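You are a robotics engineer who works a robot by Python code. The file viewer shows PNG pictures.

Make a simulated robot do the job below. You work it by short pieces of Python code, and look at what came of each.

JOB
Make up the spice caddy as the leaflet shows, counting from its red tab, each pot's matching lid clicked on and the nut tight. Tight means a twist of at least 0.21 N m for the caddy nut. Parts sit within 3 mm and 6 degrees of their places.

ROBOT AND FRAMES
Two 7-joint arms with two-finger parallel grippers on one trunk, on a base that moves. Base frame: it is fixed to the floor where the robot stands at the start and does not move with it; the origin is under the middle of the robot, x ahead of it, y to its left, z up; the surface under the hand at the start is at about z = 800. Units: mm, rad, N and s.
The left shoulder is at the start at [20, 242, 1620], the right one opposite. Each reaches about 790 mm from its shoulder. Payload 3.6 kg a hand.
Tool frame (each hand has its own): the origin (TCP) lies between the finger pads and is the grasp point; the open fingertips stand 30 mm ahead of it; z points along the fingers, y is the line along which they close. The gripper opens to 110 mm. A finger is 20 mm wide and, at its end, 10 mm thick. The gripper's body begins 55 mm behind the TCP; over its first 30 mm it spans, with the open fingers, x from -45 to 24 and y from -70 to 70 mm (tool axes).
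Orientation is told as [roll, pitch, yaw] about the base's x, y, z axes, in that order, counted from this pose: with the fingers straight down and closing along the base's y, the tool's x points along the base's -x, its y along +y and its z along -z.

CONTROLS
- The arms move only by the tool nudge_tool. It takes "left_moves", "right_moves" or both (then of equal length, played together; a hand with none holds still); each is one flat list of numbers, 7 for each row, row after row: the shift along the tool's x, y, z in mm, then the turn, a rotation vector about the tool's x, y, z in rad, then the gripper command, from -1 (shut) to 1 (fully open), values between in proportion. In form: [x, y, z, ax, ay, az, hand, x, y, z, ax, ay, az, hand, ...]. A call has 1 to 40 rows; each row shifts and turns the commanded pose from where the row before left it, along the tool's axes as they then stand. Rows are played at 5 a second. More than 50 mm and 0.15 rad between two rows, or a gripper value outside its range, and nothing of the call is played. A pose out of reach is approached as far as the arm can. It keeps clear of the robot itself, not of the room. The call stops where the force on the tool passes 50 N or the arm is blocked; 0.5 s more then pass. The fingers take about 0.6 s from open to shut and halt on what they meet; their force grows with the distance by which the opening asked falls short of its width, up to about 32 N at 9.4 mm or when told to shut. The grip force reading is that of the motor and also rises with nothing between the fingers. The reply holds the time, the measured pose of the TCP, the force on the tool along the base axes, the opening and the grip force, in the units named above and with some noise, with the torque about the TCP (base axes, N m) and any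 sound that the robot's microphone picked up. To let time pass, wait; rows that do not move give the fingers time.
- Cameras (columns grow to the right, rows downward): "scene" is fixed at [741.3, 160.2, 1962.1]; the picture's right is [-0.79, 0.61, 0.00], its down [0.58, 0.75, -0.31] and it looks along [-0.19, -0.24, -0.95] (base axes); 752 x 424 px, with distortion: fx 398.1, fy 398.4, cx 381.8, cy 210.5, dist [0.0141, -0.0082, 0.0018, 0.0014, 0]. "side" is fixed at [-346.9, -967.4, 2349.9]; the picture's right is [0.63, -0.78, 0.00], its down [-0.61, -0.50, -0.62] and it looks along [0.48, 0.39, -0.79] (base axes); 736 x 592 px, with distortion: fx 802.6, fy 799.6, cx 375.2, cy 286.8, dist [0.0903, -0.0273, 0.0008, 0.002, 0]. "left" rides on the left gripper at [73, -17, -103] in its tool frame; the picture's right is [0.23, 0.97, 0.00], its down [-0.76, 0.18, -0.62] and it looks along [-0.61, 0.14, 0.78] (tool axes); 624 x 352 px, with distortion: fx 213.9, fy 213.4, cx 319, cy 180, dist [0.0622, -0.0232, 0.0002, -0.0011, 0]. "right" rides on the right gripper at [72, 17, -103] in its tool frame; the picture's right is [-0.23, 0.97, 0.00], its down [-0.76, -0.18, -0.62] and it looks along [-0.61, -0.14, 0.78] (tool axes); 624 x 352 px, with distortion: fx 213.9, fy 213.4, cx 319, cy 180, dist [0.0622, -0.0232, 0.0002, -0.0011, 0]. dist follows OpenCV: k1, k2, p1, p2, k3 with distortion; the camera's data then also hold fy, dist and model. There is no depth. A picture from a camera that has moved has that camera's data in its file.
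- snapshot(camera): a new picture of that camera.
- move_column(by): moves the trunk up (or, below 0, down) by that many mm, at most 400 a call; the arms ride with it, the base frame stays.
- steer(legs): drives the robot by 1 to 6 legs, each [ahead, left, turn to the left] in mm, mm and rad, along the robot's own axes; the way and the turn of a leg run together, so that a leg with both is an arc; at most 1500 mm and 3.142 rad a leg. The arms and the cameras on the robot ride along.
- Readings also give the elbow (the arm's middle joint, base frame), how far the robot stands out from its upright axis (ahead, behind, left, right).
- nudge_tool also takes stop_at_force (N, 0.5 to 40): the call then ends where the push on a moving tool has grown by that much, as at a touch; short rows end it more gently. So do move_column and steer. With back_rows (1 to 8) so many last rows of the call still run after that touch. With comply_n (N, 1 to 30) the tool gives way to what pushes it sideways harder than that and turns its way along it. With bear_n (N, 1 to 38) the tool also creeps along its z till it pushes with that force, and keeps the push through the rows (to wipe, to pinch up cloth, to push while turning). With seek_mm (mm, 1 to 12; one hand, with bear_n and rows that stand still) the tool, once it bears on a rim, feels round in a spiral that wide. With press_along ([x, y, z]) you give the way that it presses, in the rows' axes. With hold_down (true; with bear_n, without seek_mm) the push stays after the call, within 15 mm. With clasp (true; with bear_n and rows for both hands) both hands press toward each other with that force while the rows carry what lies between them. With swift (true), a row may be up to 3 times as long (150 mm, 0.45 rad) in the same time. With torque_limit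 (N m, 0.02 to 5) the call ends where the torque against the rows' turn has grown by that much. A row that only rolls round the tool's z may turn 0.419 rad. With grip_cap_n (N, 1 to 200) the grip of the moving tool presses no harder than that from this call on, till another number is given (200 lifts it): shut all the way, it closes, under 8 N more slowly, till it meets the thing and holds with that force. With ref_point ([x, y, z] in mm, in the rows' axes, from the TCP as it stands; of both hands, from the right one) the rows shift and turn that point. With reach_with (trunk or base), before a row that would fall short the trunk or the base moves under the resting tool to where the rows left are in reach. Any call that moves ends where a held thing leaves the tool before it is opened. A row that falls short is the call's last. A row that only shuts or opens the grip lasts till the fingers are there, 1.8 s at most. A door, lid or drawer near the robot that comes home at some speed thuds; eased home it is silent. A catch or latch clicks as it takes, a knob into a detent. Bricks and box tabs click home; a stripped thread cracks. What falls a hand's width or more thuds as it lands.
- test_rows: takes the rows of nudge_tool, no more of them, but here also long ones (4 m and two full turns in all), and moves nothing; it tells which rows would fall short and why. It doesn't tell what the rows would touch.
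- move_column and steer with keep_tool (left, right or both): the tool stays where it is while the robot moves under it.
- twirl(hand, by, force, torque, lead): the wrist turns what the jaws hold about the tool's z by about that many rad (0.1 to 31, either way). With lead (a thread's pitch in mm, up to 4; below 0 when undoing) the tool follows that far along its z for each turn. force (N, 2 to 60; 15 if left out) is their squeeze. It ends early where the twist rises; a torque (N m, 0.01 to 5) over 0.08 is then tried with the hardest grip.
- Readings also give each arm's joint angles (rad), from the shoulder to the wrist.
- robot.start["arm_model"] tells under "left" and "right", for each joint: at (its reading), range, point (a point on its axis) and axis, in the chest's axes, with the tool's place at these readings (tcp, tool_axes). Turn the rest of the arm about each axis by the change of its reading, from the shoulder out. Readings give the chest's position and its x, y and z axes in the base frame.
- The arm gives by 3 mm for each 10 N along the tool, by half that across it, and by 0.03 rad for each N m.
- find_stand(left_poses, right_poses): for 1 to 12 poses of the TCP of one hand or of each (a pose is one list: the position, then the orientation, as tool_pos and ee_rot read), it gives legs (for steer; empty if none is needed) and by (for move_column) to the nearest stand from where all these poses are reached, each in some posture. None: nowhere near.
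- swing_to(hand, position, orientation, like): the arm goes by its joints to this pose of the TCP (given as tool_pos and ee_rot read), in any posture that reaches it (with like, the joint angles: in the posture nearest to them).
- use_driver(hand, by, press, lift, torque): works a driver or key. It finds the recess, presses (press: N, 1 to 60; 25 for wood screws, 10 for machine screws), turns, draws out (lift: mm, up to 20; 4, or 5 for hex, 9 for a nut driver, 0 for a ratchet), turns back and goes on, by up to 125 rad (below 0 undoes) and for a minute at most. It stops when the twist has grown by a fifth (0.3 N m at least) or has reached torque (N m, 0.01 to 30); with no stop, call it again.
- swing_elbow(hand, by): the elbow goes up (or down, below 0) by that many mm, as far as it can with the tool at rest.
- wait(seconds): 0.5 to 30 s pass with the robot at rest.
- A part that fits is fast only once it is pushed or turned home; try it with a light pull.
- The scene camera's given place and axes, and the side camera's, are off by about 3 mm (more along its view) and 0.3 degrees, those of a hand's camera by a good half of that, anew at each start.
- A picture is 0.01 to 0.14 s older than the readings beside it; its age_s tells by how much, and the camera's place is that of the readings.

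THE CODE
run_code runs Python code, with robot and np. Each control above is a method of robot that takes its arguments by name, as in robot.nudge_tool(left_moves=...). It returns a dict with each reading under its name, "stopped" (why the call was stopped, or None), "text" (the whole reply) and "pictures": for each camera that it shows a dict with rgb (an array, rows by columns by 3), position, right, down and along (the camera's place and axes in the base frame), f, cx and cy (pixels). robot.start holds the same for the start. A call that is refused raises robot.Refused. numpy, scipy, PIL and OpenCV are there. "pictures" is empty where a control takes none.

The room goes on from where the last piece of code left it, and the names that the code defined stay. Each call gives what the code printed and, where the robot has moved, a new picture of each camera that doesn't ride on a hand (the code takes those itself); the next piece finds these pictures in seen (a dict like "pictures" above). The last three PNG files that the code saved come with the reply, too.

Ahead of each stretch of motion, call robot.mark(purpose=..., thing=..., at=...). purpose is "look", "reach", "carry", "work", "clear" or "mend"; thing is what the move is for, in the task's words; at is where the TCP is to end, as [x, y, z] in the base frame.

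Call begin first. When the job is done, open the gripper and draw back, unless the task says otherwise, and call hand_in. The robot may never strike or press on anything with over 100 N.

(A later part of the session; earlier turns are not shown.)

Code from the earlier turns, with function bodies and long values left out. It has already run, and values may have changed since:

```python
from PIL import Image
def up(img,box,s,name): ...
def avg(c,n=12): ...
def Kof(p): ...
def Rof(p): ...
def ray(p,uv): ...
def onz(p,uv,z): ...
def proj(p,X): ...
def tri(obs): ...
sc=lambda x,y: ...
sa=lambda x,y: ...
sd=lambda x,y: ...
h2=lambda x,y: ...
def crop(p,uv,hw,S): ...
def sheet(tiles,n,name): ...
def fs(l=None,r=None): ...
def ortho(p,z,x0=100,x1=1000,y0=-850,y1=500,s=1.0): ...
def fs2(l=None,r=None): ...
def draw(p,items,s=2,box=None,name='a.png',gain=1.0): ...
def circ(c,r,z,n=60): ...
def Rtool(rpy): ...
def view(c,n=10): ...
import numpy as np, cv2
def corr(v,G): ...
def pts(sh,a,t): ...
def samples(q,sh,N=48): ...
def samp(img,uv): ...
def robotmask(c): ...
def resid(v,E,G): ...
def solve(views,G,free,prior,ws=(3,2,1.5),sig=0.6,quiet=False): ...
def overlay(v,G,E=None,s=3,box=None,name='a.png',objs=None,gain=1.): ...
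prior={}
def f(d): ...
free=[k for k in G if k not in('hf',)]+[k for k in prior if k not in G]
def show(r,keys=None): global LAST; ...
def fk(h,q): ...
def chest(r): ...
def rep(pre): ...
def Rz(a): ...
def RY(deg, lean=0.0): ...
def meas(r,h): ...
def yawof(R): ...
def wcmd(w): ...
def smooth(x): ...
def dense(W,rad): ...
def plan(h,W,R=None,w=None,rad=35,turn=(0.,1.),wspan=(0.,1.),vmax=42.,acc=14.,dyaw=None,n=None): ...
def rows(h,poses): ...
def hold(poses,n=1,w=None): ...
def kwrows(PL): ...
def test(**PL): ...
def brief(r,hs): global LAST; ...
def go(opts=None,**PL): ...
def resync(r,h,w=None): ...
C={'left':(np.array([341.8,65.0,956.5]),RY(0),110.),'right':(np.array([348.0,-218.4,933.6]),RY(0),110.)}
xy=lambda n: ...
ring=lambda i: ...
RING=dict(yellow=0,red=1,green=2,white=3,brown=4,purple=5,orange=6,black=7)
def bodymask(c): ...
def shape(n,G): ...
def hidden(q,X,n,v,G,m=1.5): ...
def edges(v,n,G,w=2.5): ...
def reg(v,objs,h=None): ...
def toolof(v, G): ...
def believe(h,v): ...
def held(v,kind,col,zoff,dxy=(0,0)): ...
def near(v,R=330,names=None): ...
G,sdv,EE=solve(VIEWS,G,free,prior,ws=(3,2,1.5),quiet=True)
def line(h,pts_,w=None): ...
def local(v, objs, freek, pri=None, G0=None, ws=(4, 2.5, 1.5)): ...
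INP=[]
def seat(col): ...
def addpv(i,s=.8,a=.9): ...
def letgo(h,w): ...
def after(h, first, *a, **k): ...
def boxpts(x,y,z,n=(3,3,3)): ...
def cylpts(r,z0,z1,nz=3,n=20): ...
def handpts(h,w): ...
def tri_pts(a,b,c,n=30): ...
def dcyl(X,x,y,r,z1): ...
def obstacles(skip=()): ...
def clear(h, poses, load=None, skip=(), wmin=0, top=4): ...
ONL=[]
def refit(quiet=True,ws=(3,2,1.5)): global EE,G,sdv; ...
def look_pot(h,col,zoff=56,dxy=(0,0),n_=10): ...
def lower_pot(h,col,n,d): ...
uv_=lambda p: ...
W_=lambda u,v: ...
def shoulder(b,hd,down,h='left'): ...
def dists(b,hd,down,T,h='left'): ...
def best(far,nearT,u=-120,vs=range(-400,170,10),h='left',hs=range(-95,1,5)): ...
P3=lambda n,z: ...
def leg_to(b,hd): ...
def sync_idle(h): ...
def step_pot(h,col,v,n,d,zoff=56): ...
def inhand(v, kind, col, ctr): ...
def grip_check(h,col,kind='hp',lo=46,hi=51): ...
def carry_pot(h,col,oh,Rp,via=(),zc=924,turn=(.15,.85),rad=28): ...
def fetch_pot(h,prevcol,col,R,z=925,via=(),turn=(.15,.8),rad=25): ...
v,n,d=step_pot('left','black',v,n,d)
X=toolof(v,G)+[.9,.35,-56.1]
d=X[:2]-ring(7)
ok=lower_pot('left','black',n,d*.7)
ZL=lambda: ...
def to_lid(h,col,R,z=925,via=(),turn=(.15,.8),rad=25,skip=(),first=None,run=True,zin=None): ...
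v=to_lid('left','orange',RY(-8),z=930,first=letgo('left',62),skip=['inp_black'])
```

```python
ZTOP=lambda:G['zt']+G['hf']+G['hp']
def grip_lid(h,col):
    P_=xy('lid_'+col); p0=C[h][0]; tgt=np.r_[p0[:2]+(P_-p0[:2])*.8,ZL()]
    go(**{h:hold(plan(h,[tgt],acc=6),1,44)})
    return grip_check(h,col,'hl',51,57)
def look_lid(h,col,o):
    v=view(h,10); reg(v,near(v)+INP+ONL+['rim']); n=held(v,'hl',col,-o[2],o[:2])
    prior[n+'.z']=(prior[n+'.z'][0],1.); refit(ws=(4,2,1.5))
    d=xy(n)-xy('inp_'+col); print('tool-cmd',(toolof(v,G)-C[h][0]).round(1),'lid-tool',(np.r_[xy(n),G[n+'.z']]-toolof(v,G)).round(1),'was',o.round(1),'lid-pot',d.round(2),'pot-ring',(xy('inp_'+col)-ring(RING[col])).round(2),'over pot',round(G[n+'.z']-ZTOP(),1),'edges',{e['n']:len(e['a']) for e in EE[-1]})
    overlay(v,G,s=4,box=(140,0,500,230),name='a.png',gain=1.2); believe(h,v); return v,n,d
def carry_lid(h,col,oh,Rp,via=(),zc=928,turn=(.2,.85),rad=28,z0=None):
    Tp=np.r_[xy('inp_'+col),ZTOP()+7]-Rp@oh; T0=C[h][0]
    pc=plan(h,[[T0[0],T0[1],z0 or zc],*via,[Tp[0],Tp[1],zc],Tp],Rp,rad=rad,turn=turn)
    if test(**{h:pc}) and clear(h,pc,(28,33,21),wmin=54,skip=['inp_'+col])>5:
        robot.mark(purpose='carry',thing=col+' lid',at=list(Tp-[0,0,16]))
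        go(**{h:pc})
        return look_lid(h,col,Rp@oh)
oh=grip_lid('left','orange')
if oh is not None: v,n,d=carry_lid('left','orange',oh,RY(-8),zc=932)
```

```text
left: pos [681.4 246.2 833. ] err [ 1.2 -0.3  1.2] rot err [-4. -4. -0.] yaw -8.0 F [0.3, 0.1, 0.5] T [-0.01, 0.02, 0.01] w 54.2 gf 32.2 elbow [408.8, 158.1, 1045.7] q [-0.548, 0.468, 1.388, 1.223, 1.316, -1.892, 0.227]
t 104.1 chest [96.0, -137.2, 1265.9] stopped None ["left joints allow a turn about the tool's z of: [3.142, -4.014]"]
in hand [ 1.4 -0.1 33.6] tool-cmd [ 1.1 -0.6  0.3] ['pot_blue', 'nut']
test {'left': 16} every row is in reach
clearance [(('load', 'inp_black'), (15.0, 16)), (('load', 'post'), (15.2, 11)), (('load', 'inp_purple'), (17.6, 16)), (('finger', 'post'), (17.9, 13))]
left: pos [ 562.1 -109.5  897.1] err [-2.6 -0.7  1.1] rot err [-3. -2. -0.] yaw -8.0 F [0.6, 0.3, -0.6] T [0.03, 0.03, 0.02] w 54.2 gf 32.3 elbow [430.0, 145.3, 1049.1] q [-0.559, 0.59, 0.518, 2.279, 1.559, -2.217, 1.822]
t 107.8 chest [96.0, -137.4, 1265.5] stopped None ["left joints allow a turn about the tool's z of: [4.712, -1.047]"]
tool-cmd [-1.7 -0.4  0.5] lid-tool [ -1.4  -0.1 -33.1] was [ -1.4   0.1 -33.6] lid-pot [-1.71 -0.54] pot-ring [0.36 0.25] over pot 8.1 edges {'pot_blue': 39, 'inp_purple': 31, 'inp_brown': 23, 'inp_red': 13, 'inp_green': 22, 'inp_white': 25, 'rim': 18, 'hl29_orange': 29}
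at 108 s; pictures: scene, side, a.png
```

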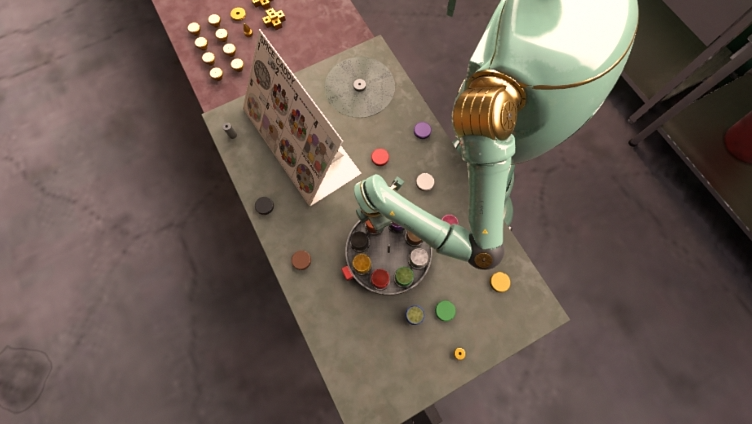

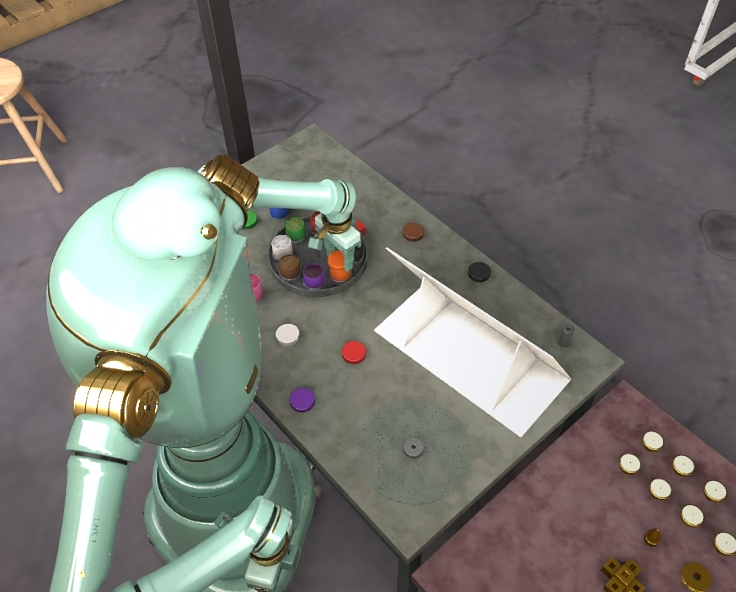

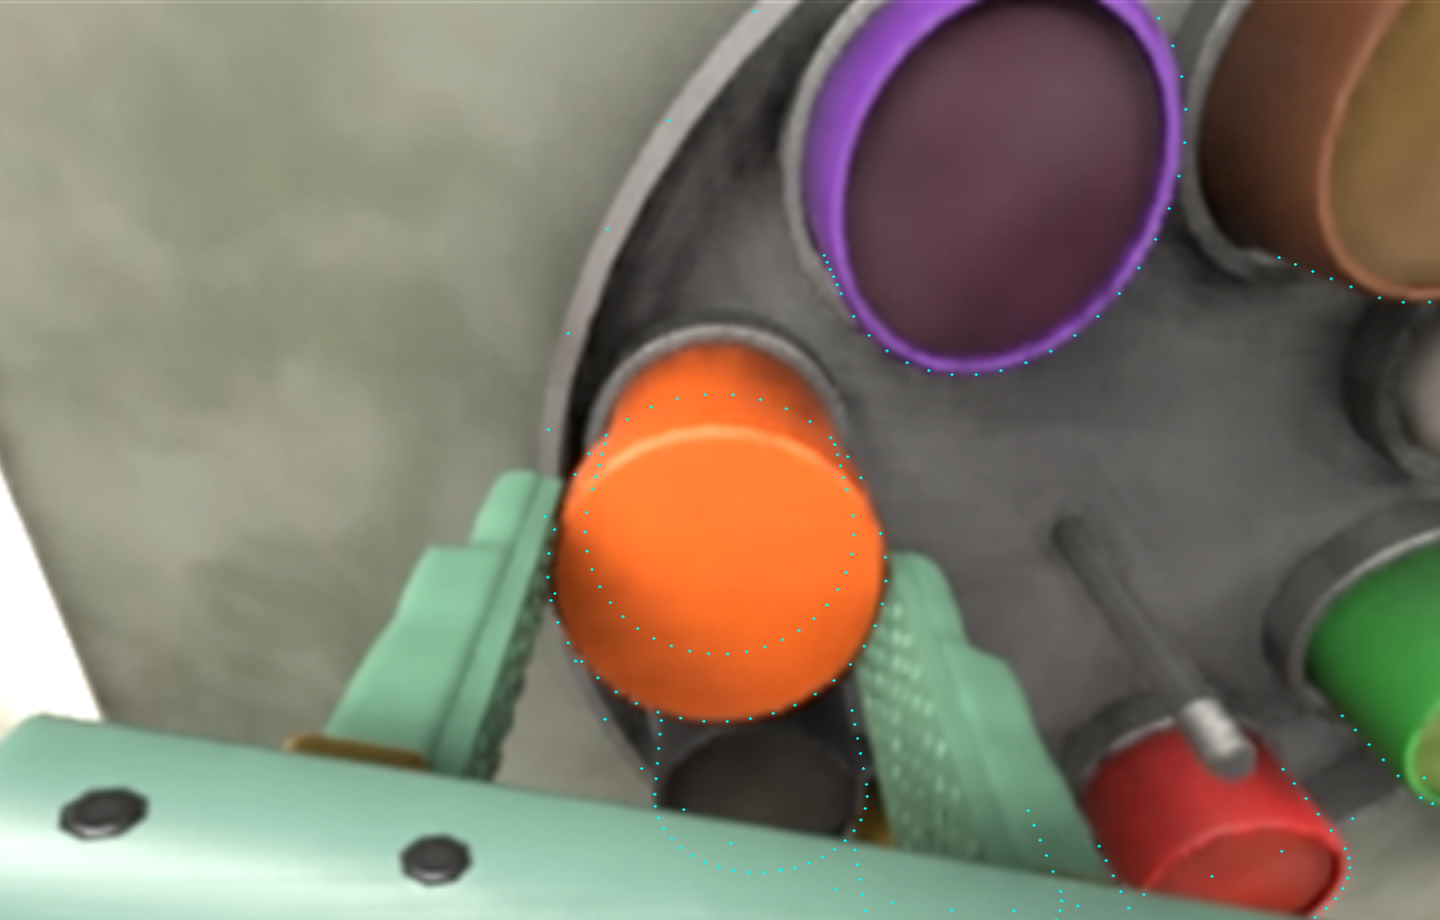

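```python
def step_lid(h,col,v,n,d,k=.8):
    off=np.r_[xy(n),G[n+'.z']]-toolof(v,G)
    p=C[h][0]; dz=G[n+'.z']-ZTOP()-3
    go(**{h:line(h,[p+[-d[0]*.6*k,-d[1]*.6*k,-dz*.5],p+[-d[0]*k,-d[1]*k,-dz]])})
    return look_lid(h,col,off)
def press_lid(h,col,n,d,F=25,k=.8,extra=8):
    t=C[h][0][:2]-d*k; z=C[h][0][2]; R=C[h][1]; zc=z-(G[n+'.z']-ZTOP())
    zs=list(np.linspace(z,zc-10-extra,int(np.ceil((z-zc+10+extra)/2.2))+1)[1:])
    robot.mark(purpose='work',thing=col+' lid',at=[*t,zc-10])
    r=go(dict(stop_at_force=F),**{h:line(h,[[*t,k_] for k_ in zs])})
    zm=r[h+'_tool_pos'][2]; print('rim at',round(zc,1),'got',zm,'lid down by',round(zc-zm,1),'last commanded',round(zs[-1],1))
    if r['stopped']: C[h]=(np.array([*t,zm]),R,C[h][2])
    return r
v,n,d=step_lid('left','orange',v,n,d)
if np.linalg.norm(d)<1.2:
    r=press_lid('left','orange',n,d)
    w=view('left',6); Image.fromarray(crop(w,(320,120),90,900)).save('b.png')
```

```text
left: pos [ 564.8 -109.7  891.4] err [ 0.4 -0.9 -0.1] rot err [-4. -4. -0.] yaw -8.0 F [-1.3, 0.2, 0.2] T [-0.02, 0.02, 0.02] w 54.2 gf 31.6 elbow [431.2, 146.7, 1046.3] q [-0.552, 0.578, 0.513, 2.262, 1.536, -2.204, 1.796]
t 108.7 chest [95.9, -137.4, 1265.5] stopped None ["left joints allow a turn about the tool's z of: [4.712, -1.222]"]
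tool-cmd [ 1.  -0.3 -0.7] lid-tool [ -1.4   0.  -33.1] was [ -1.4  -0.1 -33.1] lid-pot [ 0.59 -0.25] pot-ring [0.4  0.23] over pot 2.3 edges {'pot_blue': 29, 'inp_purple': 30, 'inp_brown': 21, 'inp_red': 13, 'inp_green': 21, 'inp_white': 24, 'rim': 19, 'hl30_orange': 28}
left: pos [ 564.5 -109.   879.9] err [-0.4 -0.1  9.4] rot err [ 0. -6. -2.] yaw -8.1 F [-0.8, 3.1, 23.8] T [0.1, 0.07, 0.03] w 54.4 gf 32.2 elbow [425.0, 139.0, 1039.5] q [-0.538, 0.552, 0.49, 2.232, 1.477, -2.173, 1.747]
t 110.9 chest [93.1, -137.4, 1266.9] stopped None ["left joints allow a turn about the tool's z of: [4.712, -1.571]", 'heard: snap']
rim at 888.5 got 879.9 lid down by 8.6 last commanded 870.5
at 111 s; pictures: scene, side, a.png, b.png
```

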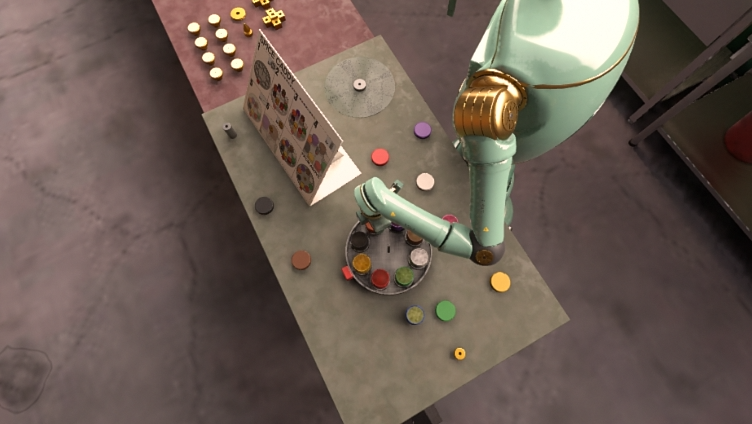

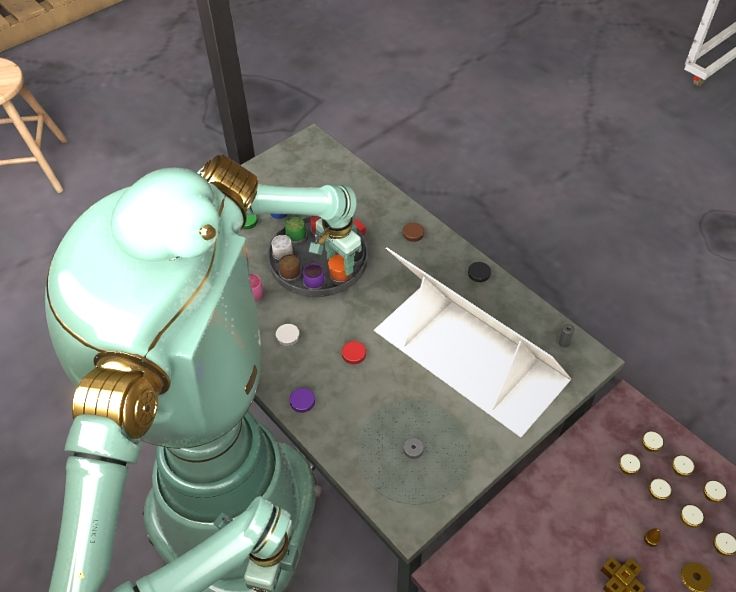

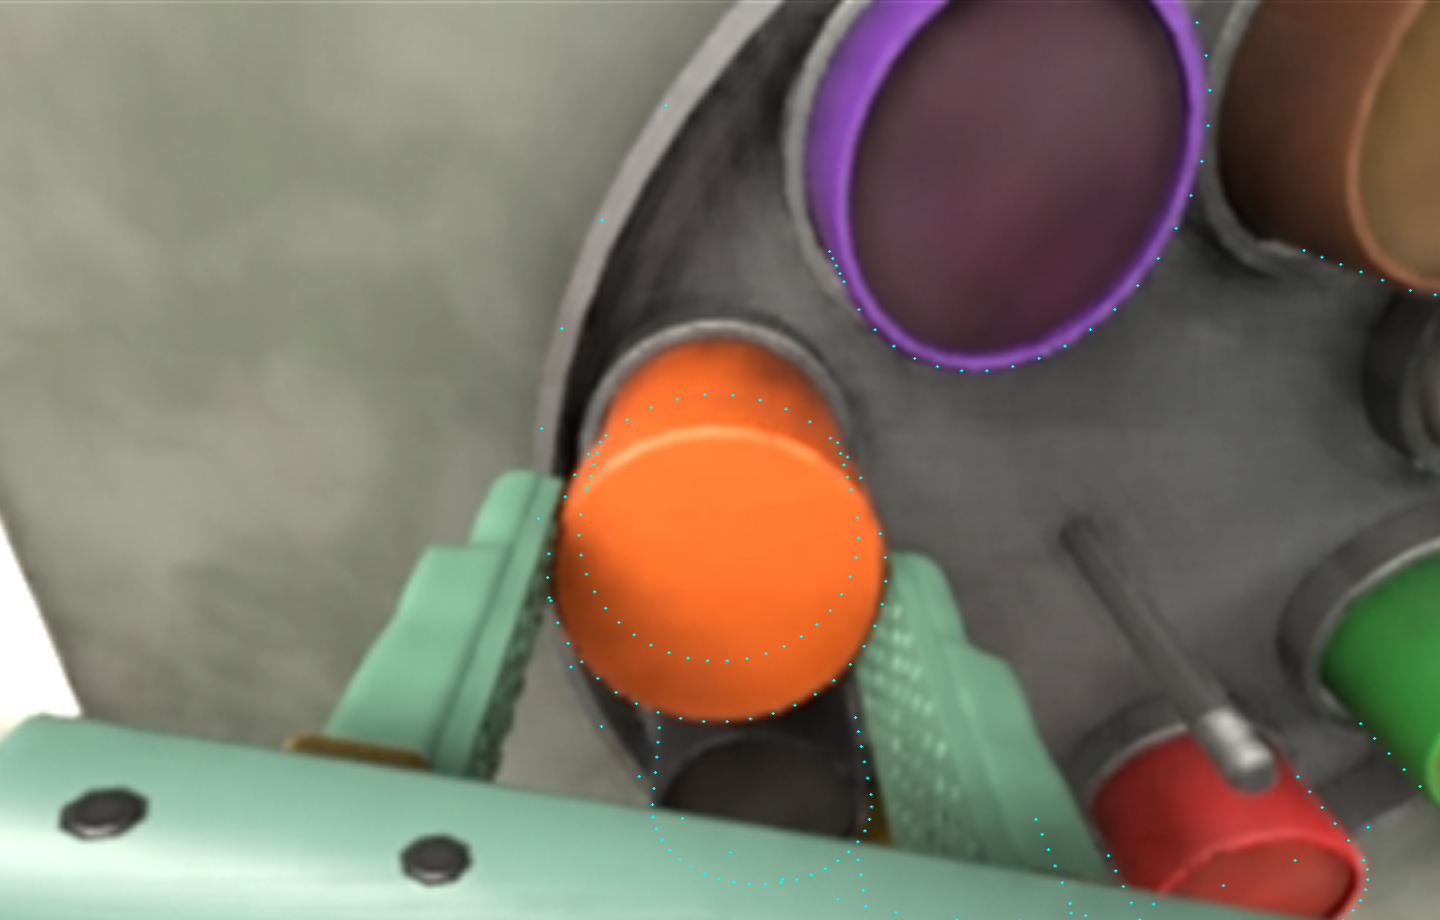

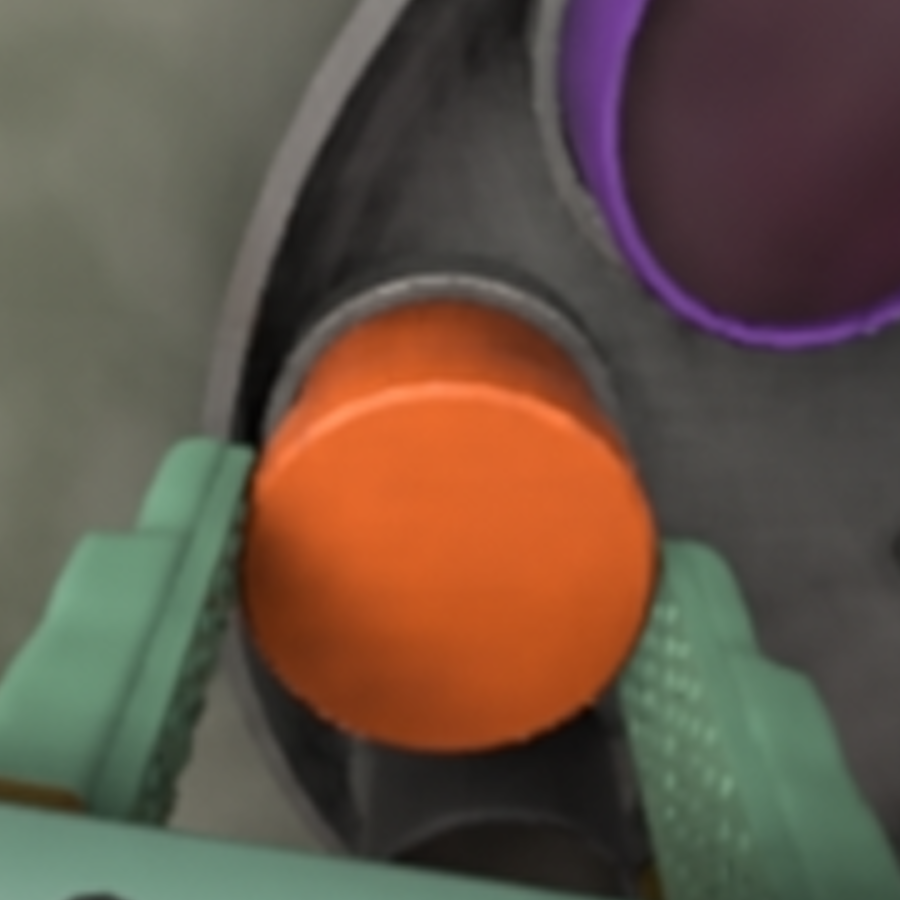

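```python
G['zl']=ZTOP()+3.4; free.append('zl'); prior['zl']=(G['zl'],1.5)
def lid_done(h,col,r):
    n='onl_'+col; INP.remove('inp_'+col); ONL.append(n)
    for k in 'xy': G[f'{n}.{k}']=G[f'inp_{col}.{k}']; prior[f'{n}.{k}']=(G[f'{n}.{k}'],.7); free.append(f'{n}.{k}')
    p,R,w=C[h]; q=np.r_[p[:2],max(r[h+'_tool_pos'][2]-.5,p[2])]
    return [(q,R,w),(q,R,66.)]
def finish_lid(h,col,v,n,d):
    if np.linalg.norm(d)>1.0: v,n,d=step_lid(h,col,v,n,d)
    if np.linalg.norm(d)>1.6: print('still off'); return None
    r=press_lid(h,col,n,d)
    if 'snap' in r['text']: return lid_done(h,col,r)
    print('NO SNAP')
first=lid_done('left','orange',r)
v=to_lid('left','green',RY(-8),z=930,first=first,skip=['onl_orange'])
oh=grip_lid('left','green')
if oh is not None:
    v,n,d=carry_lid('left','green',oh,RY(-8),zc=910)
```

```text
test {'left': 17} every row is in reach
clearance [(('finger', 'post'), (10.4, 9)), (('finger', 'tray'), (17.6, 1)), (('finger', 'inp_black'), (25.1, 1)), (('finger', 'inp_white'), (27.2, 11))]
left: pos [554.4 206.9 849.7] err [ 0.3 -1.1  1.9] rot err [-2. -1. -5.] yaw -8.3 F [0.2, 0.0, 0.0] T [0.0, -0.02, -0.01] w 73.3 gf 0.0 elbow [269.7, 163.0, 1040.7] q [-0.702, 0.054, 1.36, 1.815, 1.443, -2.0, 0.429]
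t 115.0 chest [95.3, -137.1, 1267.3] stopped None ["left joints allow a turn about the tool's z of: [3.491, -2.618]"]
tool-cmd [ 1.1 -0.1  1.4] lid-tool [-1.1  0.4] {'lid_green': 48, 'pot_blue': 17, 'nut': 44, 'inp_red': 12, 'inp_green': 20, 'inp_yellow': 13}
left: pos [553.5 208.1 831.6] err [-0.9 -0.1 -0.2] rot err [-2.  1. -5.] yaw -8.3 F [-0.8, 0.8, 0.5] T [0.01, 0.02, -0.01] w 54.5 gf 32.0 elbow [270.6, 156.3, 1036.3] q [-0.674, 0.045, 1.346, 1.77, 1.382, -1.946, 0.374]
t 116.6 chest [95.3, -137.0, 1267.4] stopped None ["left joints allow a turn about the tool's z of: [3.316, -4.363]"]
in hand [-0.1 -0.2 32.5] tool-cmd [ 0.   0.7 -0.8] ['nut', 'inp_red', 'inp_green']
test {'left': 10} every row is in reach
clearance [(('load', 'inp_red'), (16.4, 10)), (('load', 'inp_white'), (16.6, 10)), (('finger', 'inp_red'), (28.6, 10)), (('finger', 'inp_white'), (29.2, 10))]
left: pos [591.8  64.5 893.8] err [ 0.9 -1.1 -1.1] rot err [ 1. -0. -3.] yaw -8.2 F [0.1, -0.3, 0.1] T [0.01, -0.01, 0.01] w 54.5 gf 31.7 elbow [328.1, 180.8, 1053.7] q [-0.733, 0.257, 1.068, 2.126, 1.585, -2.175, 1.103]
t 119.1 chest [95.3, -137.1, 1267.1] stopped None ["left joints allow a turn about the tool's z of: [4.014, -1.92]"]
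tool-cmd [-0.3 -0.7 -1. ] lid-tool [  0.2  -0.  -32.3] was [  0.1  -0.2 -32.5] lid-pot [-0.16 -0.5 ] pot-ring [0.48 0.64] over pot 6.3 edges {'pot_blue': 44, 'nut': 48, 'inp_white': 14, 'inp_black': 25, 'onl_orange': 29, 'hl33_green': 27}
at 119 s; pictures: scene, side, a.png
```

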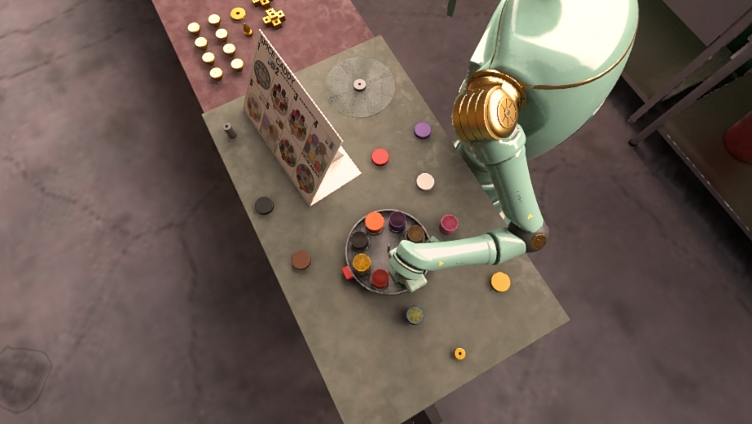

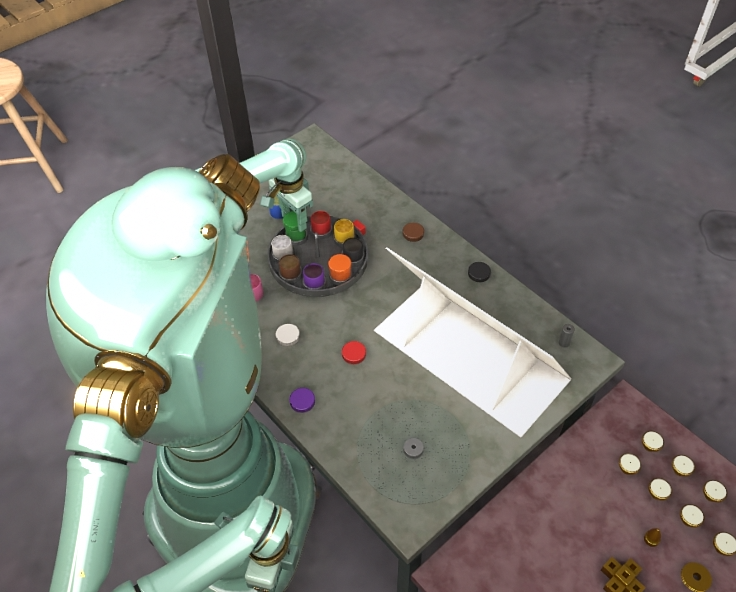

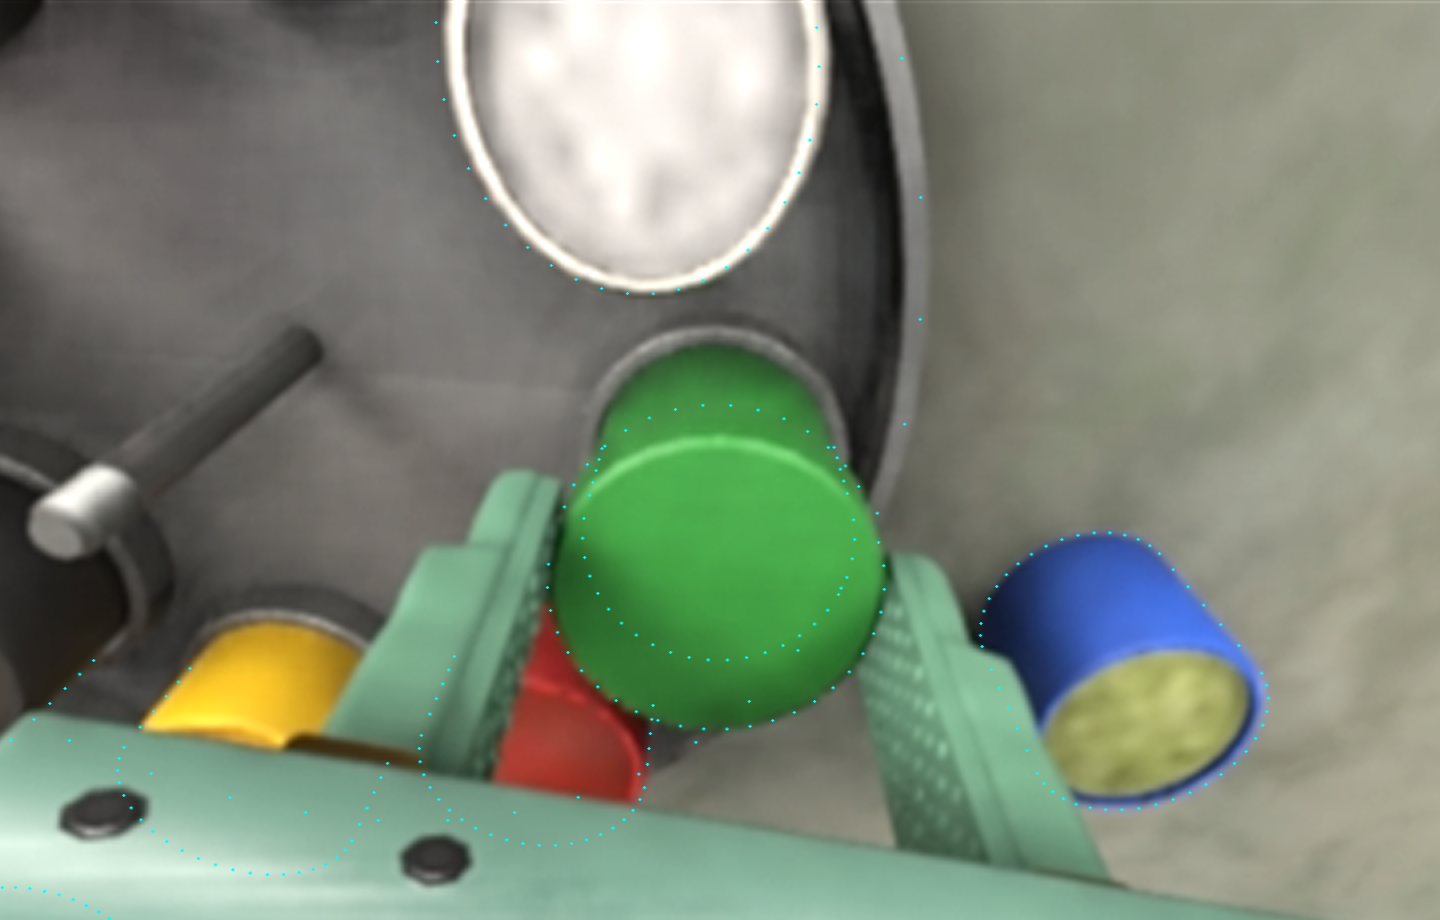

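```python
first=finish_lid('left','green',v,n,d)
if first:
    for ps in (-70,-30,10):
        for via,zin in (((),880),([[480,215,895]],875)):
            print(ps,via,end=' '); to_lid('left','yellow',RY(ps),z=905,via=via,first=first,skip=['onl_green'],run=False,zin=zin)
```

```text
left: pos [591.3  65.9 877.6] err [0.6 0.6 8. ] rot err [-0. -7. -6.] yaw -8.4 F [1.9, 0.1, 19.2] T [-0.02, 0.01, -0.01] w 54.5 gf 31.5 elbow [323.9, 171.6, 1045.0] q [-0.7, 0.23, 1.047, 2.087, 1.51, -2.133, 1.037]
t 121.8 chest [93.7, -137.9, 1267.1] stopped None ["left joints allow a turn about the tool's z of: [4.014, -1.92]", 'heard: snap']
rim at 887.6 got 877.6 lid down by 10.0 last commanded 869.6
-70 () test {'left': 17} left hand would fall short: row 15 (row 15: the arm would meet the robot's body; short by 11.0 mm and 0.0 rad; another posture of the arm reaches the last pose; with reach_with the robot looks for a place from which the rows are in reach)
-70 [[480, 215, 895]] test {'left': 17} every row is in reach
clearance [(('finger', 'tray'), (16.4, 1)), (('finger', 'inp_white'), (16.8, 6)), (('finger', 'inp_red'), (26.2, 1)), (('finger', 'post'), (33.6, 2))]
-30 () test {'left': 14} left hand would fall short: row 12 (row 12: the arm would meet the robot's body; short by 12.0 mm and 0.0 rad; another posture of the arm reaches the last pose; with reach_with the robot looks for a place from which the rows are in reach)
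-30 [[480, 215, 895]] test {'left': 14} every row is in reach
clearance [(('finger', 'tray'), (16.4, 1)), (('finger', 'inp_white'), (16.7, 6)), (('finger', 'inp_red'), (26.2, 1)), (('finger', 'post'), (33.6, 2))]
10 () test {'left': 14} left hand would fall short: row 12 (row 12: the arm would meet the robot's body; short by 9.0 mm and 0.0 rad; another posture of the arm reaches the last pose; with reach_with the robot looks for a place from which the rows are in reach)
10 [[480, 215, 895]] test {'left': 14} every row is in reach
clearance [(('finger', 'tray'), (16.4, 1)), (('finger', 'inp_white'), (16.8, 6)), (('finger', 'inp_red'), (26.2, 1)), (('finger', 'post'), (33.6, 2))]
at 122 s; pictures: scene, side
```

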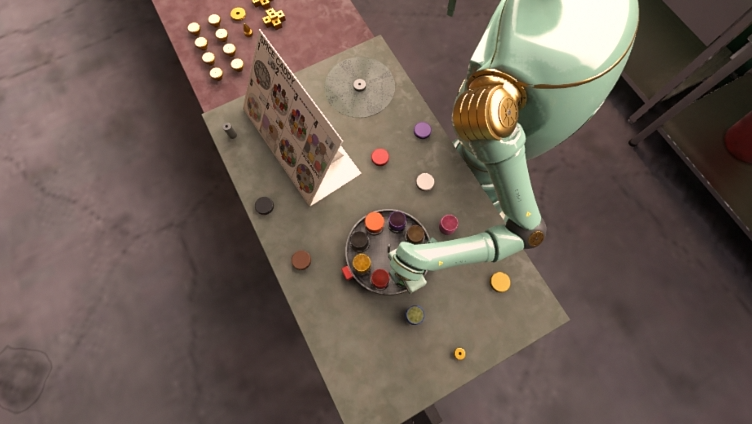

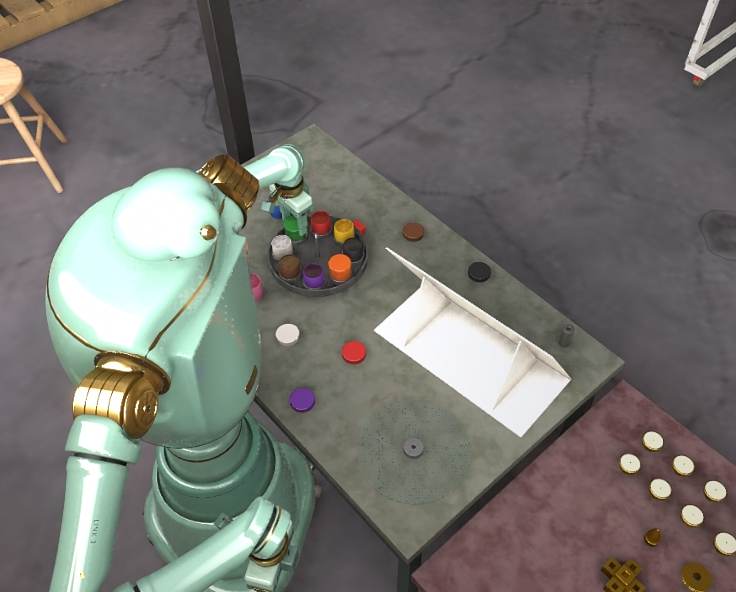

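```python
v=to_lid('left','yellow',RY(-50),z=908,via=[[485,222,895]],first=first,skip=['onl_green'],zin=875,rad=[25,70,25])
if v:
    oh=grip_lid('left','yellow')
    if oh is not None:
        res=carry_lid('left','yellow',oh,RY(-80),zc=915,z0=865,via=[[500,215,905],[640,60,918]],rad=[20,80,60,25])
        if res: v,n,d=res
```

```text
test {'left': 15} every row is in reach
clearance [(('finger', 'tray'), (16.4, 1)), (('finger', 'inp_white'), (19.1, 6)), (('finger', 'inp_red'), (26.2, 1)), (('finger', 'post'), (33.6, 3))]
left: pos [377.4 244.8 847.1] err [-0.4  1.7 -0.6] rot err [ 3.  4. -3.] yaw -50.2 F [1.0, 0.9, -0.8] T [0.03, 0.02, 0.01] w 73.5 gf 0.0 elbow [125.2, 164.6, 1154.0] q [-1.143, -0.358, 1.115, 1.986, 1.422, -1.442, -0.67]
t 125.8 chest [95.5, -137.1, 1267.4] stopped None ["left joints allow a turn about the tool's z of: [2.269, 0.0]"]
tool-cmd [-0.5  2.3 -0.7] lid-tool [ 0.4 -2.1] {'lid_yellow': 48, 'nut': 23}
left: pos [378.  241.6 833.3] err [ 0.4 -2.1  1.6] rot err [ 4.  5. -3.] yaw -50.2 F [-0.2, 0.0, -0.1] T [0.01, 0.03, -0.03] w 54.1 gf 32.2 elbow [125.3, 166.4, 1148.1] q [-1.138, -0.342, 1.079, 1.96, 1.388, -1.396, -0.675]
t 127.3 chest [94.6, -137.9, 1266.9] stopped None ["left joints allow a turn about the tool's z of: [2.269, -0.175]"]
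in hand [ 0.3  0.1 34.4] tool-cmd [ 1.6 -0.2  0.8] ['nut']
test {'left': 15} every row is in reach
clearance [(('load', 'inp_black'), (15.8, 15)), (('load', 'inp_red'), (17.3, 15)), (('finger', 'inp_black'), (19.3, 15)), (('load', 'onl_green'), (20.4, 9))]
left: pos [663.8 -38.8 899.5] err [ 0.5 -2.1  2.9] rot err [ 3. -2. -1.] yaw -80.0 F [0.1, -0.8, -0.2] T [-0.03, -0.02, 0.0] w 54.1 gf 31.7 elbow [457.4, 160.8, 1077.5] q [-0.628, 0.682, 0.775, 1.953, 1.62, -2.053, 0.143]
t 130.8 chest [95.8, -137.6, 1268.0] stopped None ["left joints allow a turn about the tool's z of: [3.142, -2.793]"]
tool-cmd [ 0.8 -2.3  2.6] lid-tool [ -0.7  -0.4 -34.9] was [  0.    0.3 -34.4] lid-pot [ 0.18 -3.  ] pot-ring [-0.28 -0.44] over pot 8.9 edges {'inp_purple': 36, 'inp_brown': 11, 'inp_red': 27, 'inp_black': 19, 'onl_orange': 26, 'hl36_yellow': 30}
at 131 s; pictures: scene, side, a.png
```

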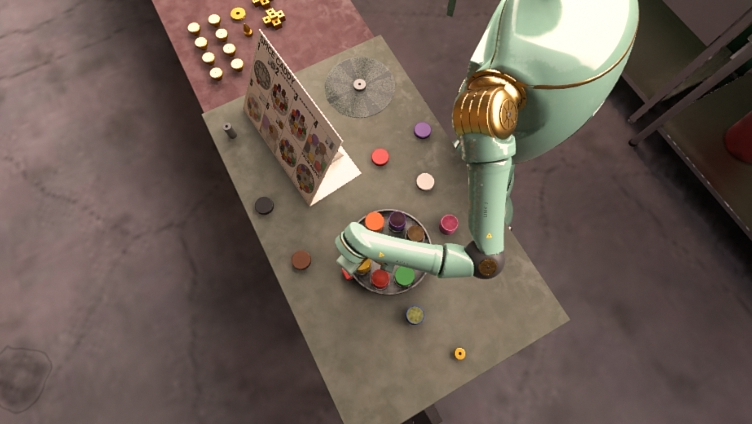

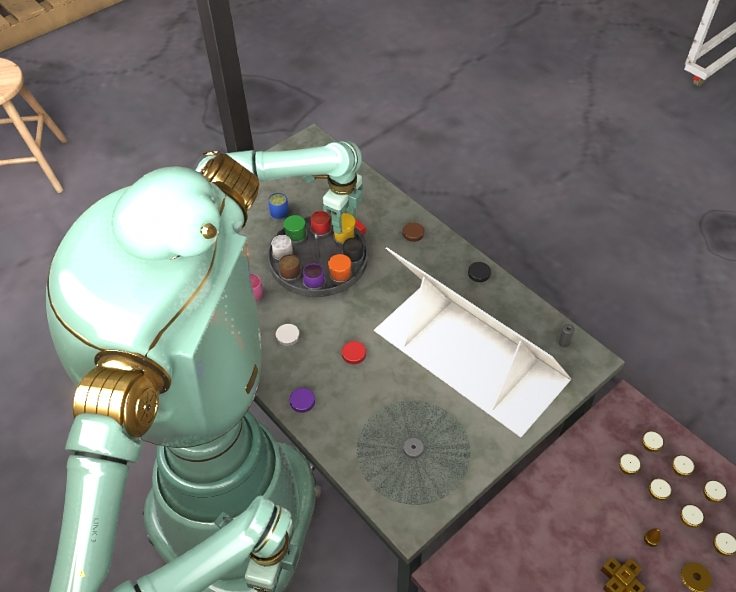

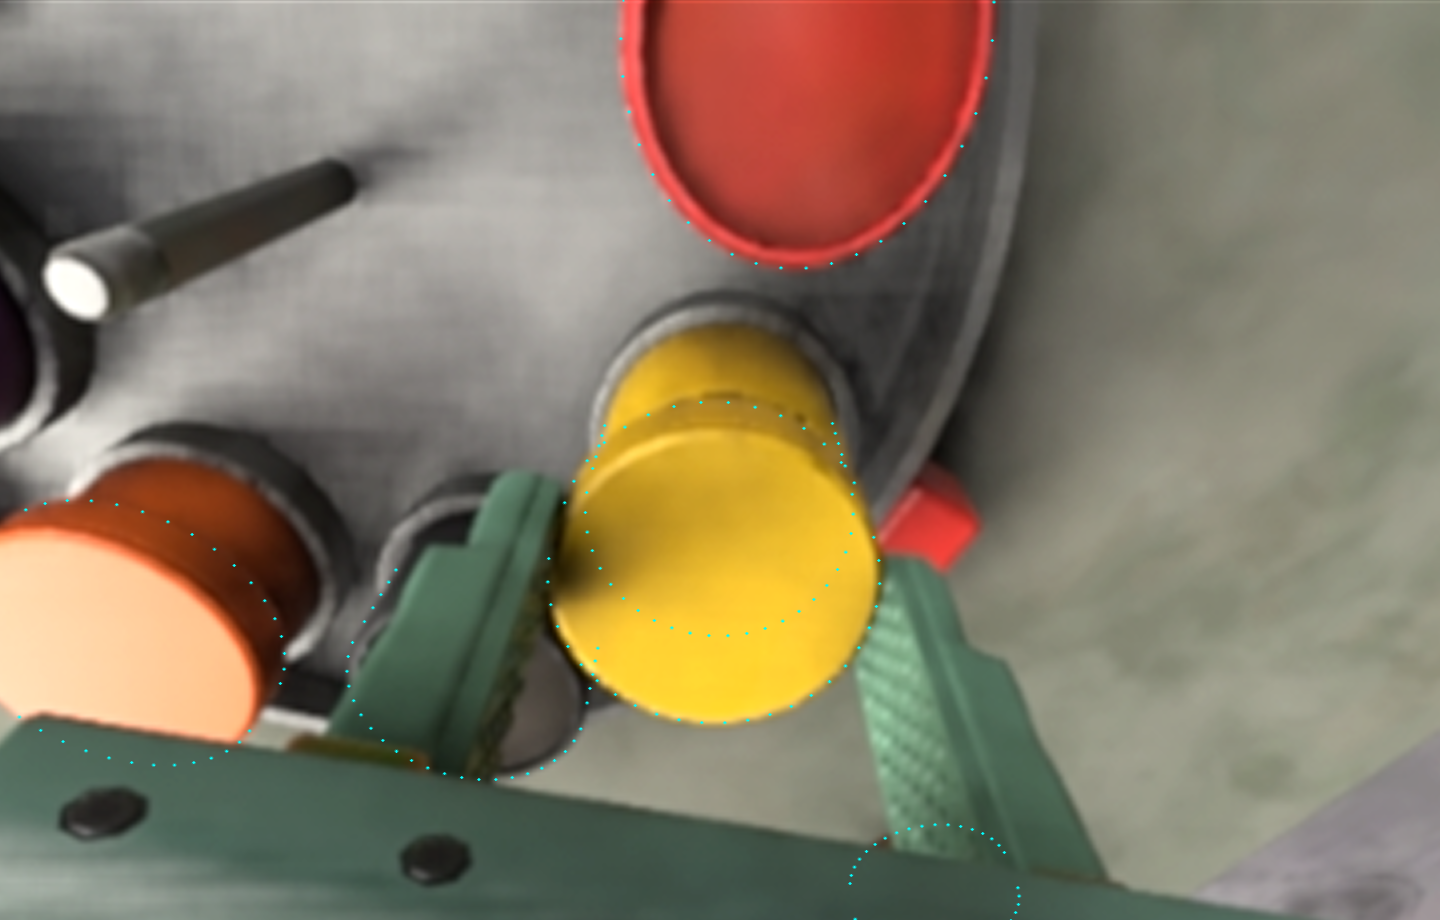

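```python
def look_lid(h,col,o):
    v=view(h,10); reg(v,near(v)+INP+ONL+['rim']); n=held(v,'hl',col,-o[2],o[:2])
    prior[n+'.z']=(prior[n+'.z'][0],.7); refit(ws=(4,2,1.5))
    return judge_lid(h,col,v,n,o)
def judge_lid(h,col,v,n,o):
    T=toolof(v,G); R=C[h][1]; f=np.r_[xy(n),G[n+'.z']]-T
    m=R.T@(.5*f+.5*o); m[1]=0; m=R@m
    v['off']=m; d=(T+m)[:2]-(.7*xy('inp_'+col)+.3*ring(RING[col]))
    print('tool-cmd',(T-C[h][0]).round(1),'lid-tool',f.round(1),'was',o.round(1),'lid-pot',d.round(2),'pot-ring',(xy('inp_'+col)-ring(RING[col])).round(2),'over pot',round(G[n+'.z']-ZTOP(),1),'edges',{e['n']:len(e['a']) for e in EE[-1]})
    overlay(v,G,s=4,box=(140,0,500,230),name='a.png',gain=1.2); believe(h,v); return v,n,d
def step_lid(h,col,v,n,d,k=.75):
    p=C[h][0]; dz=G[n+'.z']-ZTOP()-3
    go(**{h:line(h,[p+[-d[0]*.6*k,-d[1]*.6*k,-dz*.5],p+[-d[0]*k,-d[1]*k,-dz]])})
    return look_lid(h,col,v['off'])
v,n,d=judge_lid('left','yellow',v,n,RY(-80)@oh)
first=finish_lid('left','yellow',v,n,d)
```

```text
tool-cmd [0. 0. 0.] lid-tool [ -0.7  -0.4 -34.9] was [  0.    0.3 -34.4] lid-pot [ 0.76 -2.72] pot-ring [-0.28 -0.44] over pot 8.9 edges {'inp_purple': 36, 'inp_brown': 11, 'inp_red': 27, 'inp_black': 19, 'onl_orange': 26, 'hl36_yellow': 30}
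left: pos [661.5 -36.7 892.6] err [-2.1  0.3 -0.7] rot err [ 4.  1. -3.] yaw -80.2 F [-0.5, -0.7, 0.2] T [-0.02, 0.0, 0.03] w 54.1 gf 31.4 elbow [449.7, 162.1, 1078.0] q [-0.623, 0.668, 0.766, 1.944, 1.595, -2.039, 0.122]
t 131.4 chest [95.9, -137.6, 1268.0] stopped None ["left joints allow a turn about the tool's z of: [3.142, -2.793]"]
tool-cmd [-1.2  0.2 -1.1] lid-tool [  0.1  -1.2 -35.5] was [ -0.    0.  -34.6] lid-pot [-0.88 -1.05] pot-ring [-0.3  -0.44] over pot 1.4 edges {'inp_purple': 33, 'inp_red': 29, 'onl_orange': 24, 'hl37_yellow': 31}
left: pos [662.5 -37.  881.6] err [-0.6 -1.1  8.7] rot err [ 5. -5. -4.] yaw -80.2 F [0.1, 1.4, 20.0] T [0.05, 0.04, -0.01] w 54.1 gf 32.3 elbow [450.4, 159.4, 1070.5] q [-0.599, 0.653, 0.74, 1.911, 1.546, -2.007, 0.08]
t 133.5 chest [92.9, -137.4, 1267.8] stopped None ["left joints allow a turn about the tool's z of: [2.967, -2.967]", 'heard: snap']
rim at 890.9 got 881.6 lid down by 9.3 last commanded 872.9
at 133 s; pictures: scene, side, a.png
```

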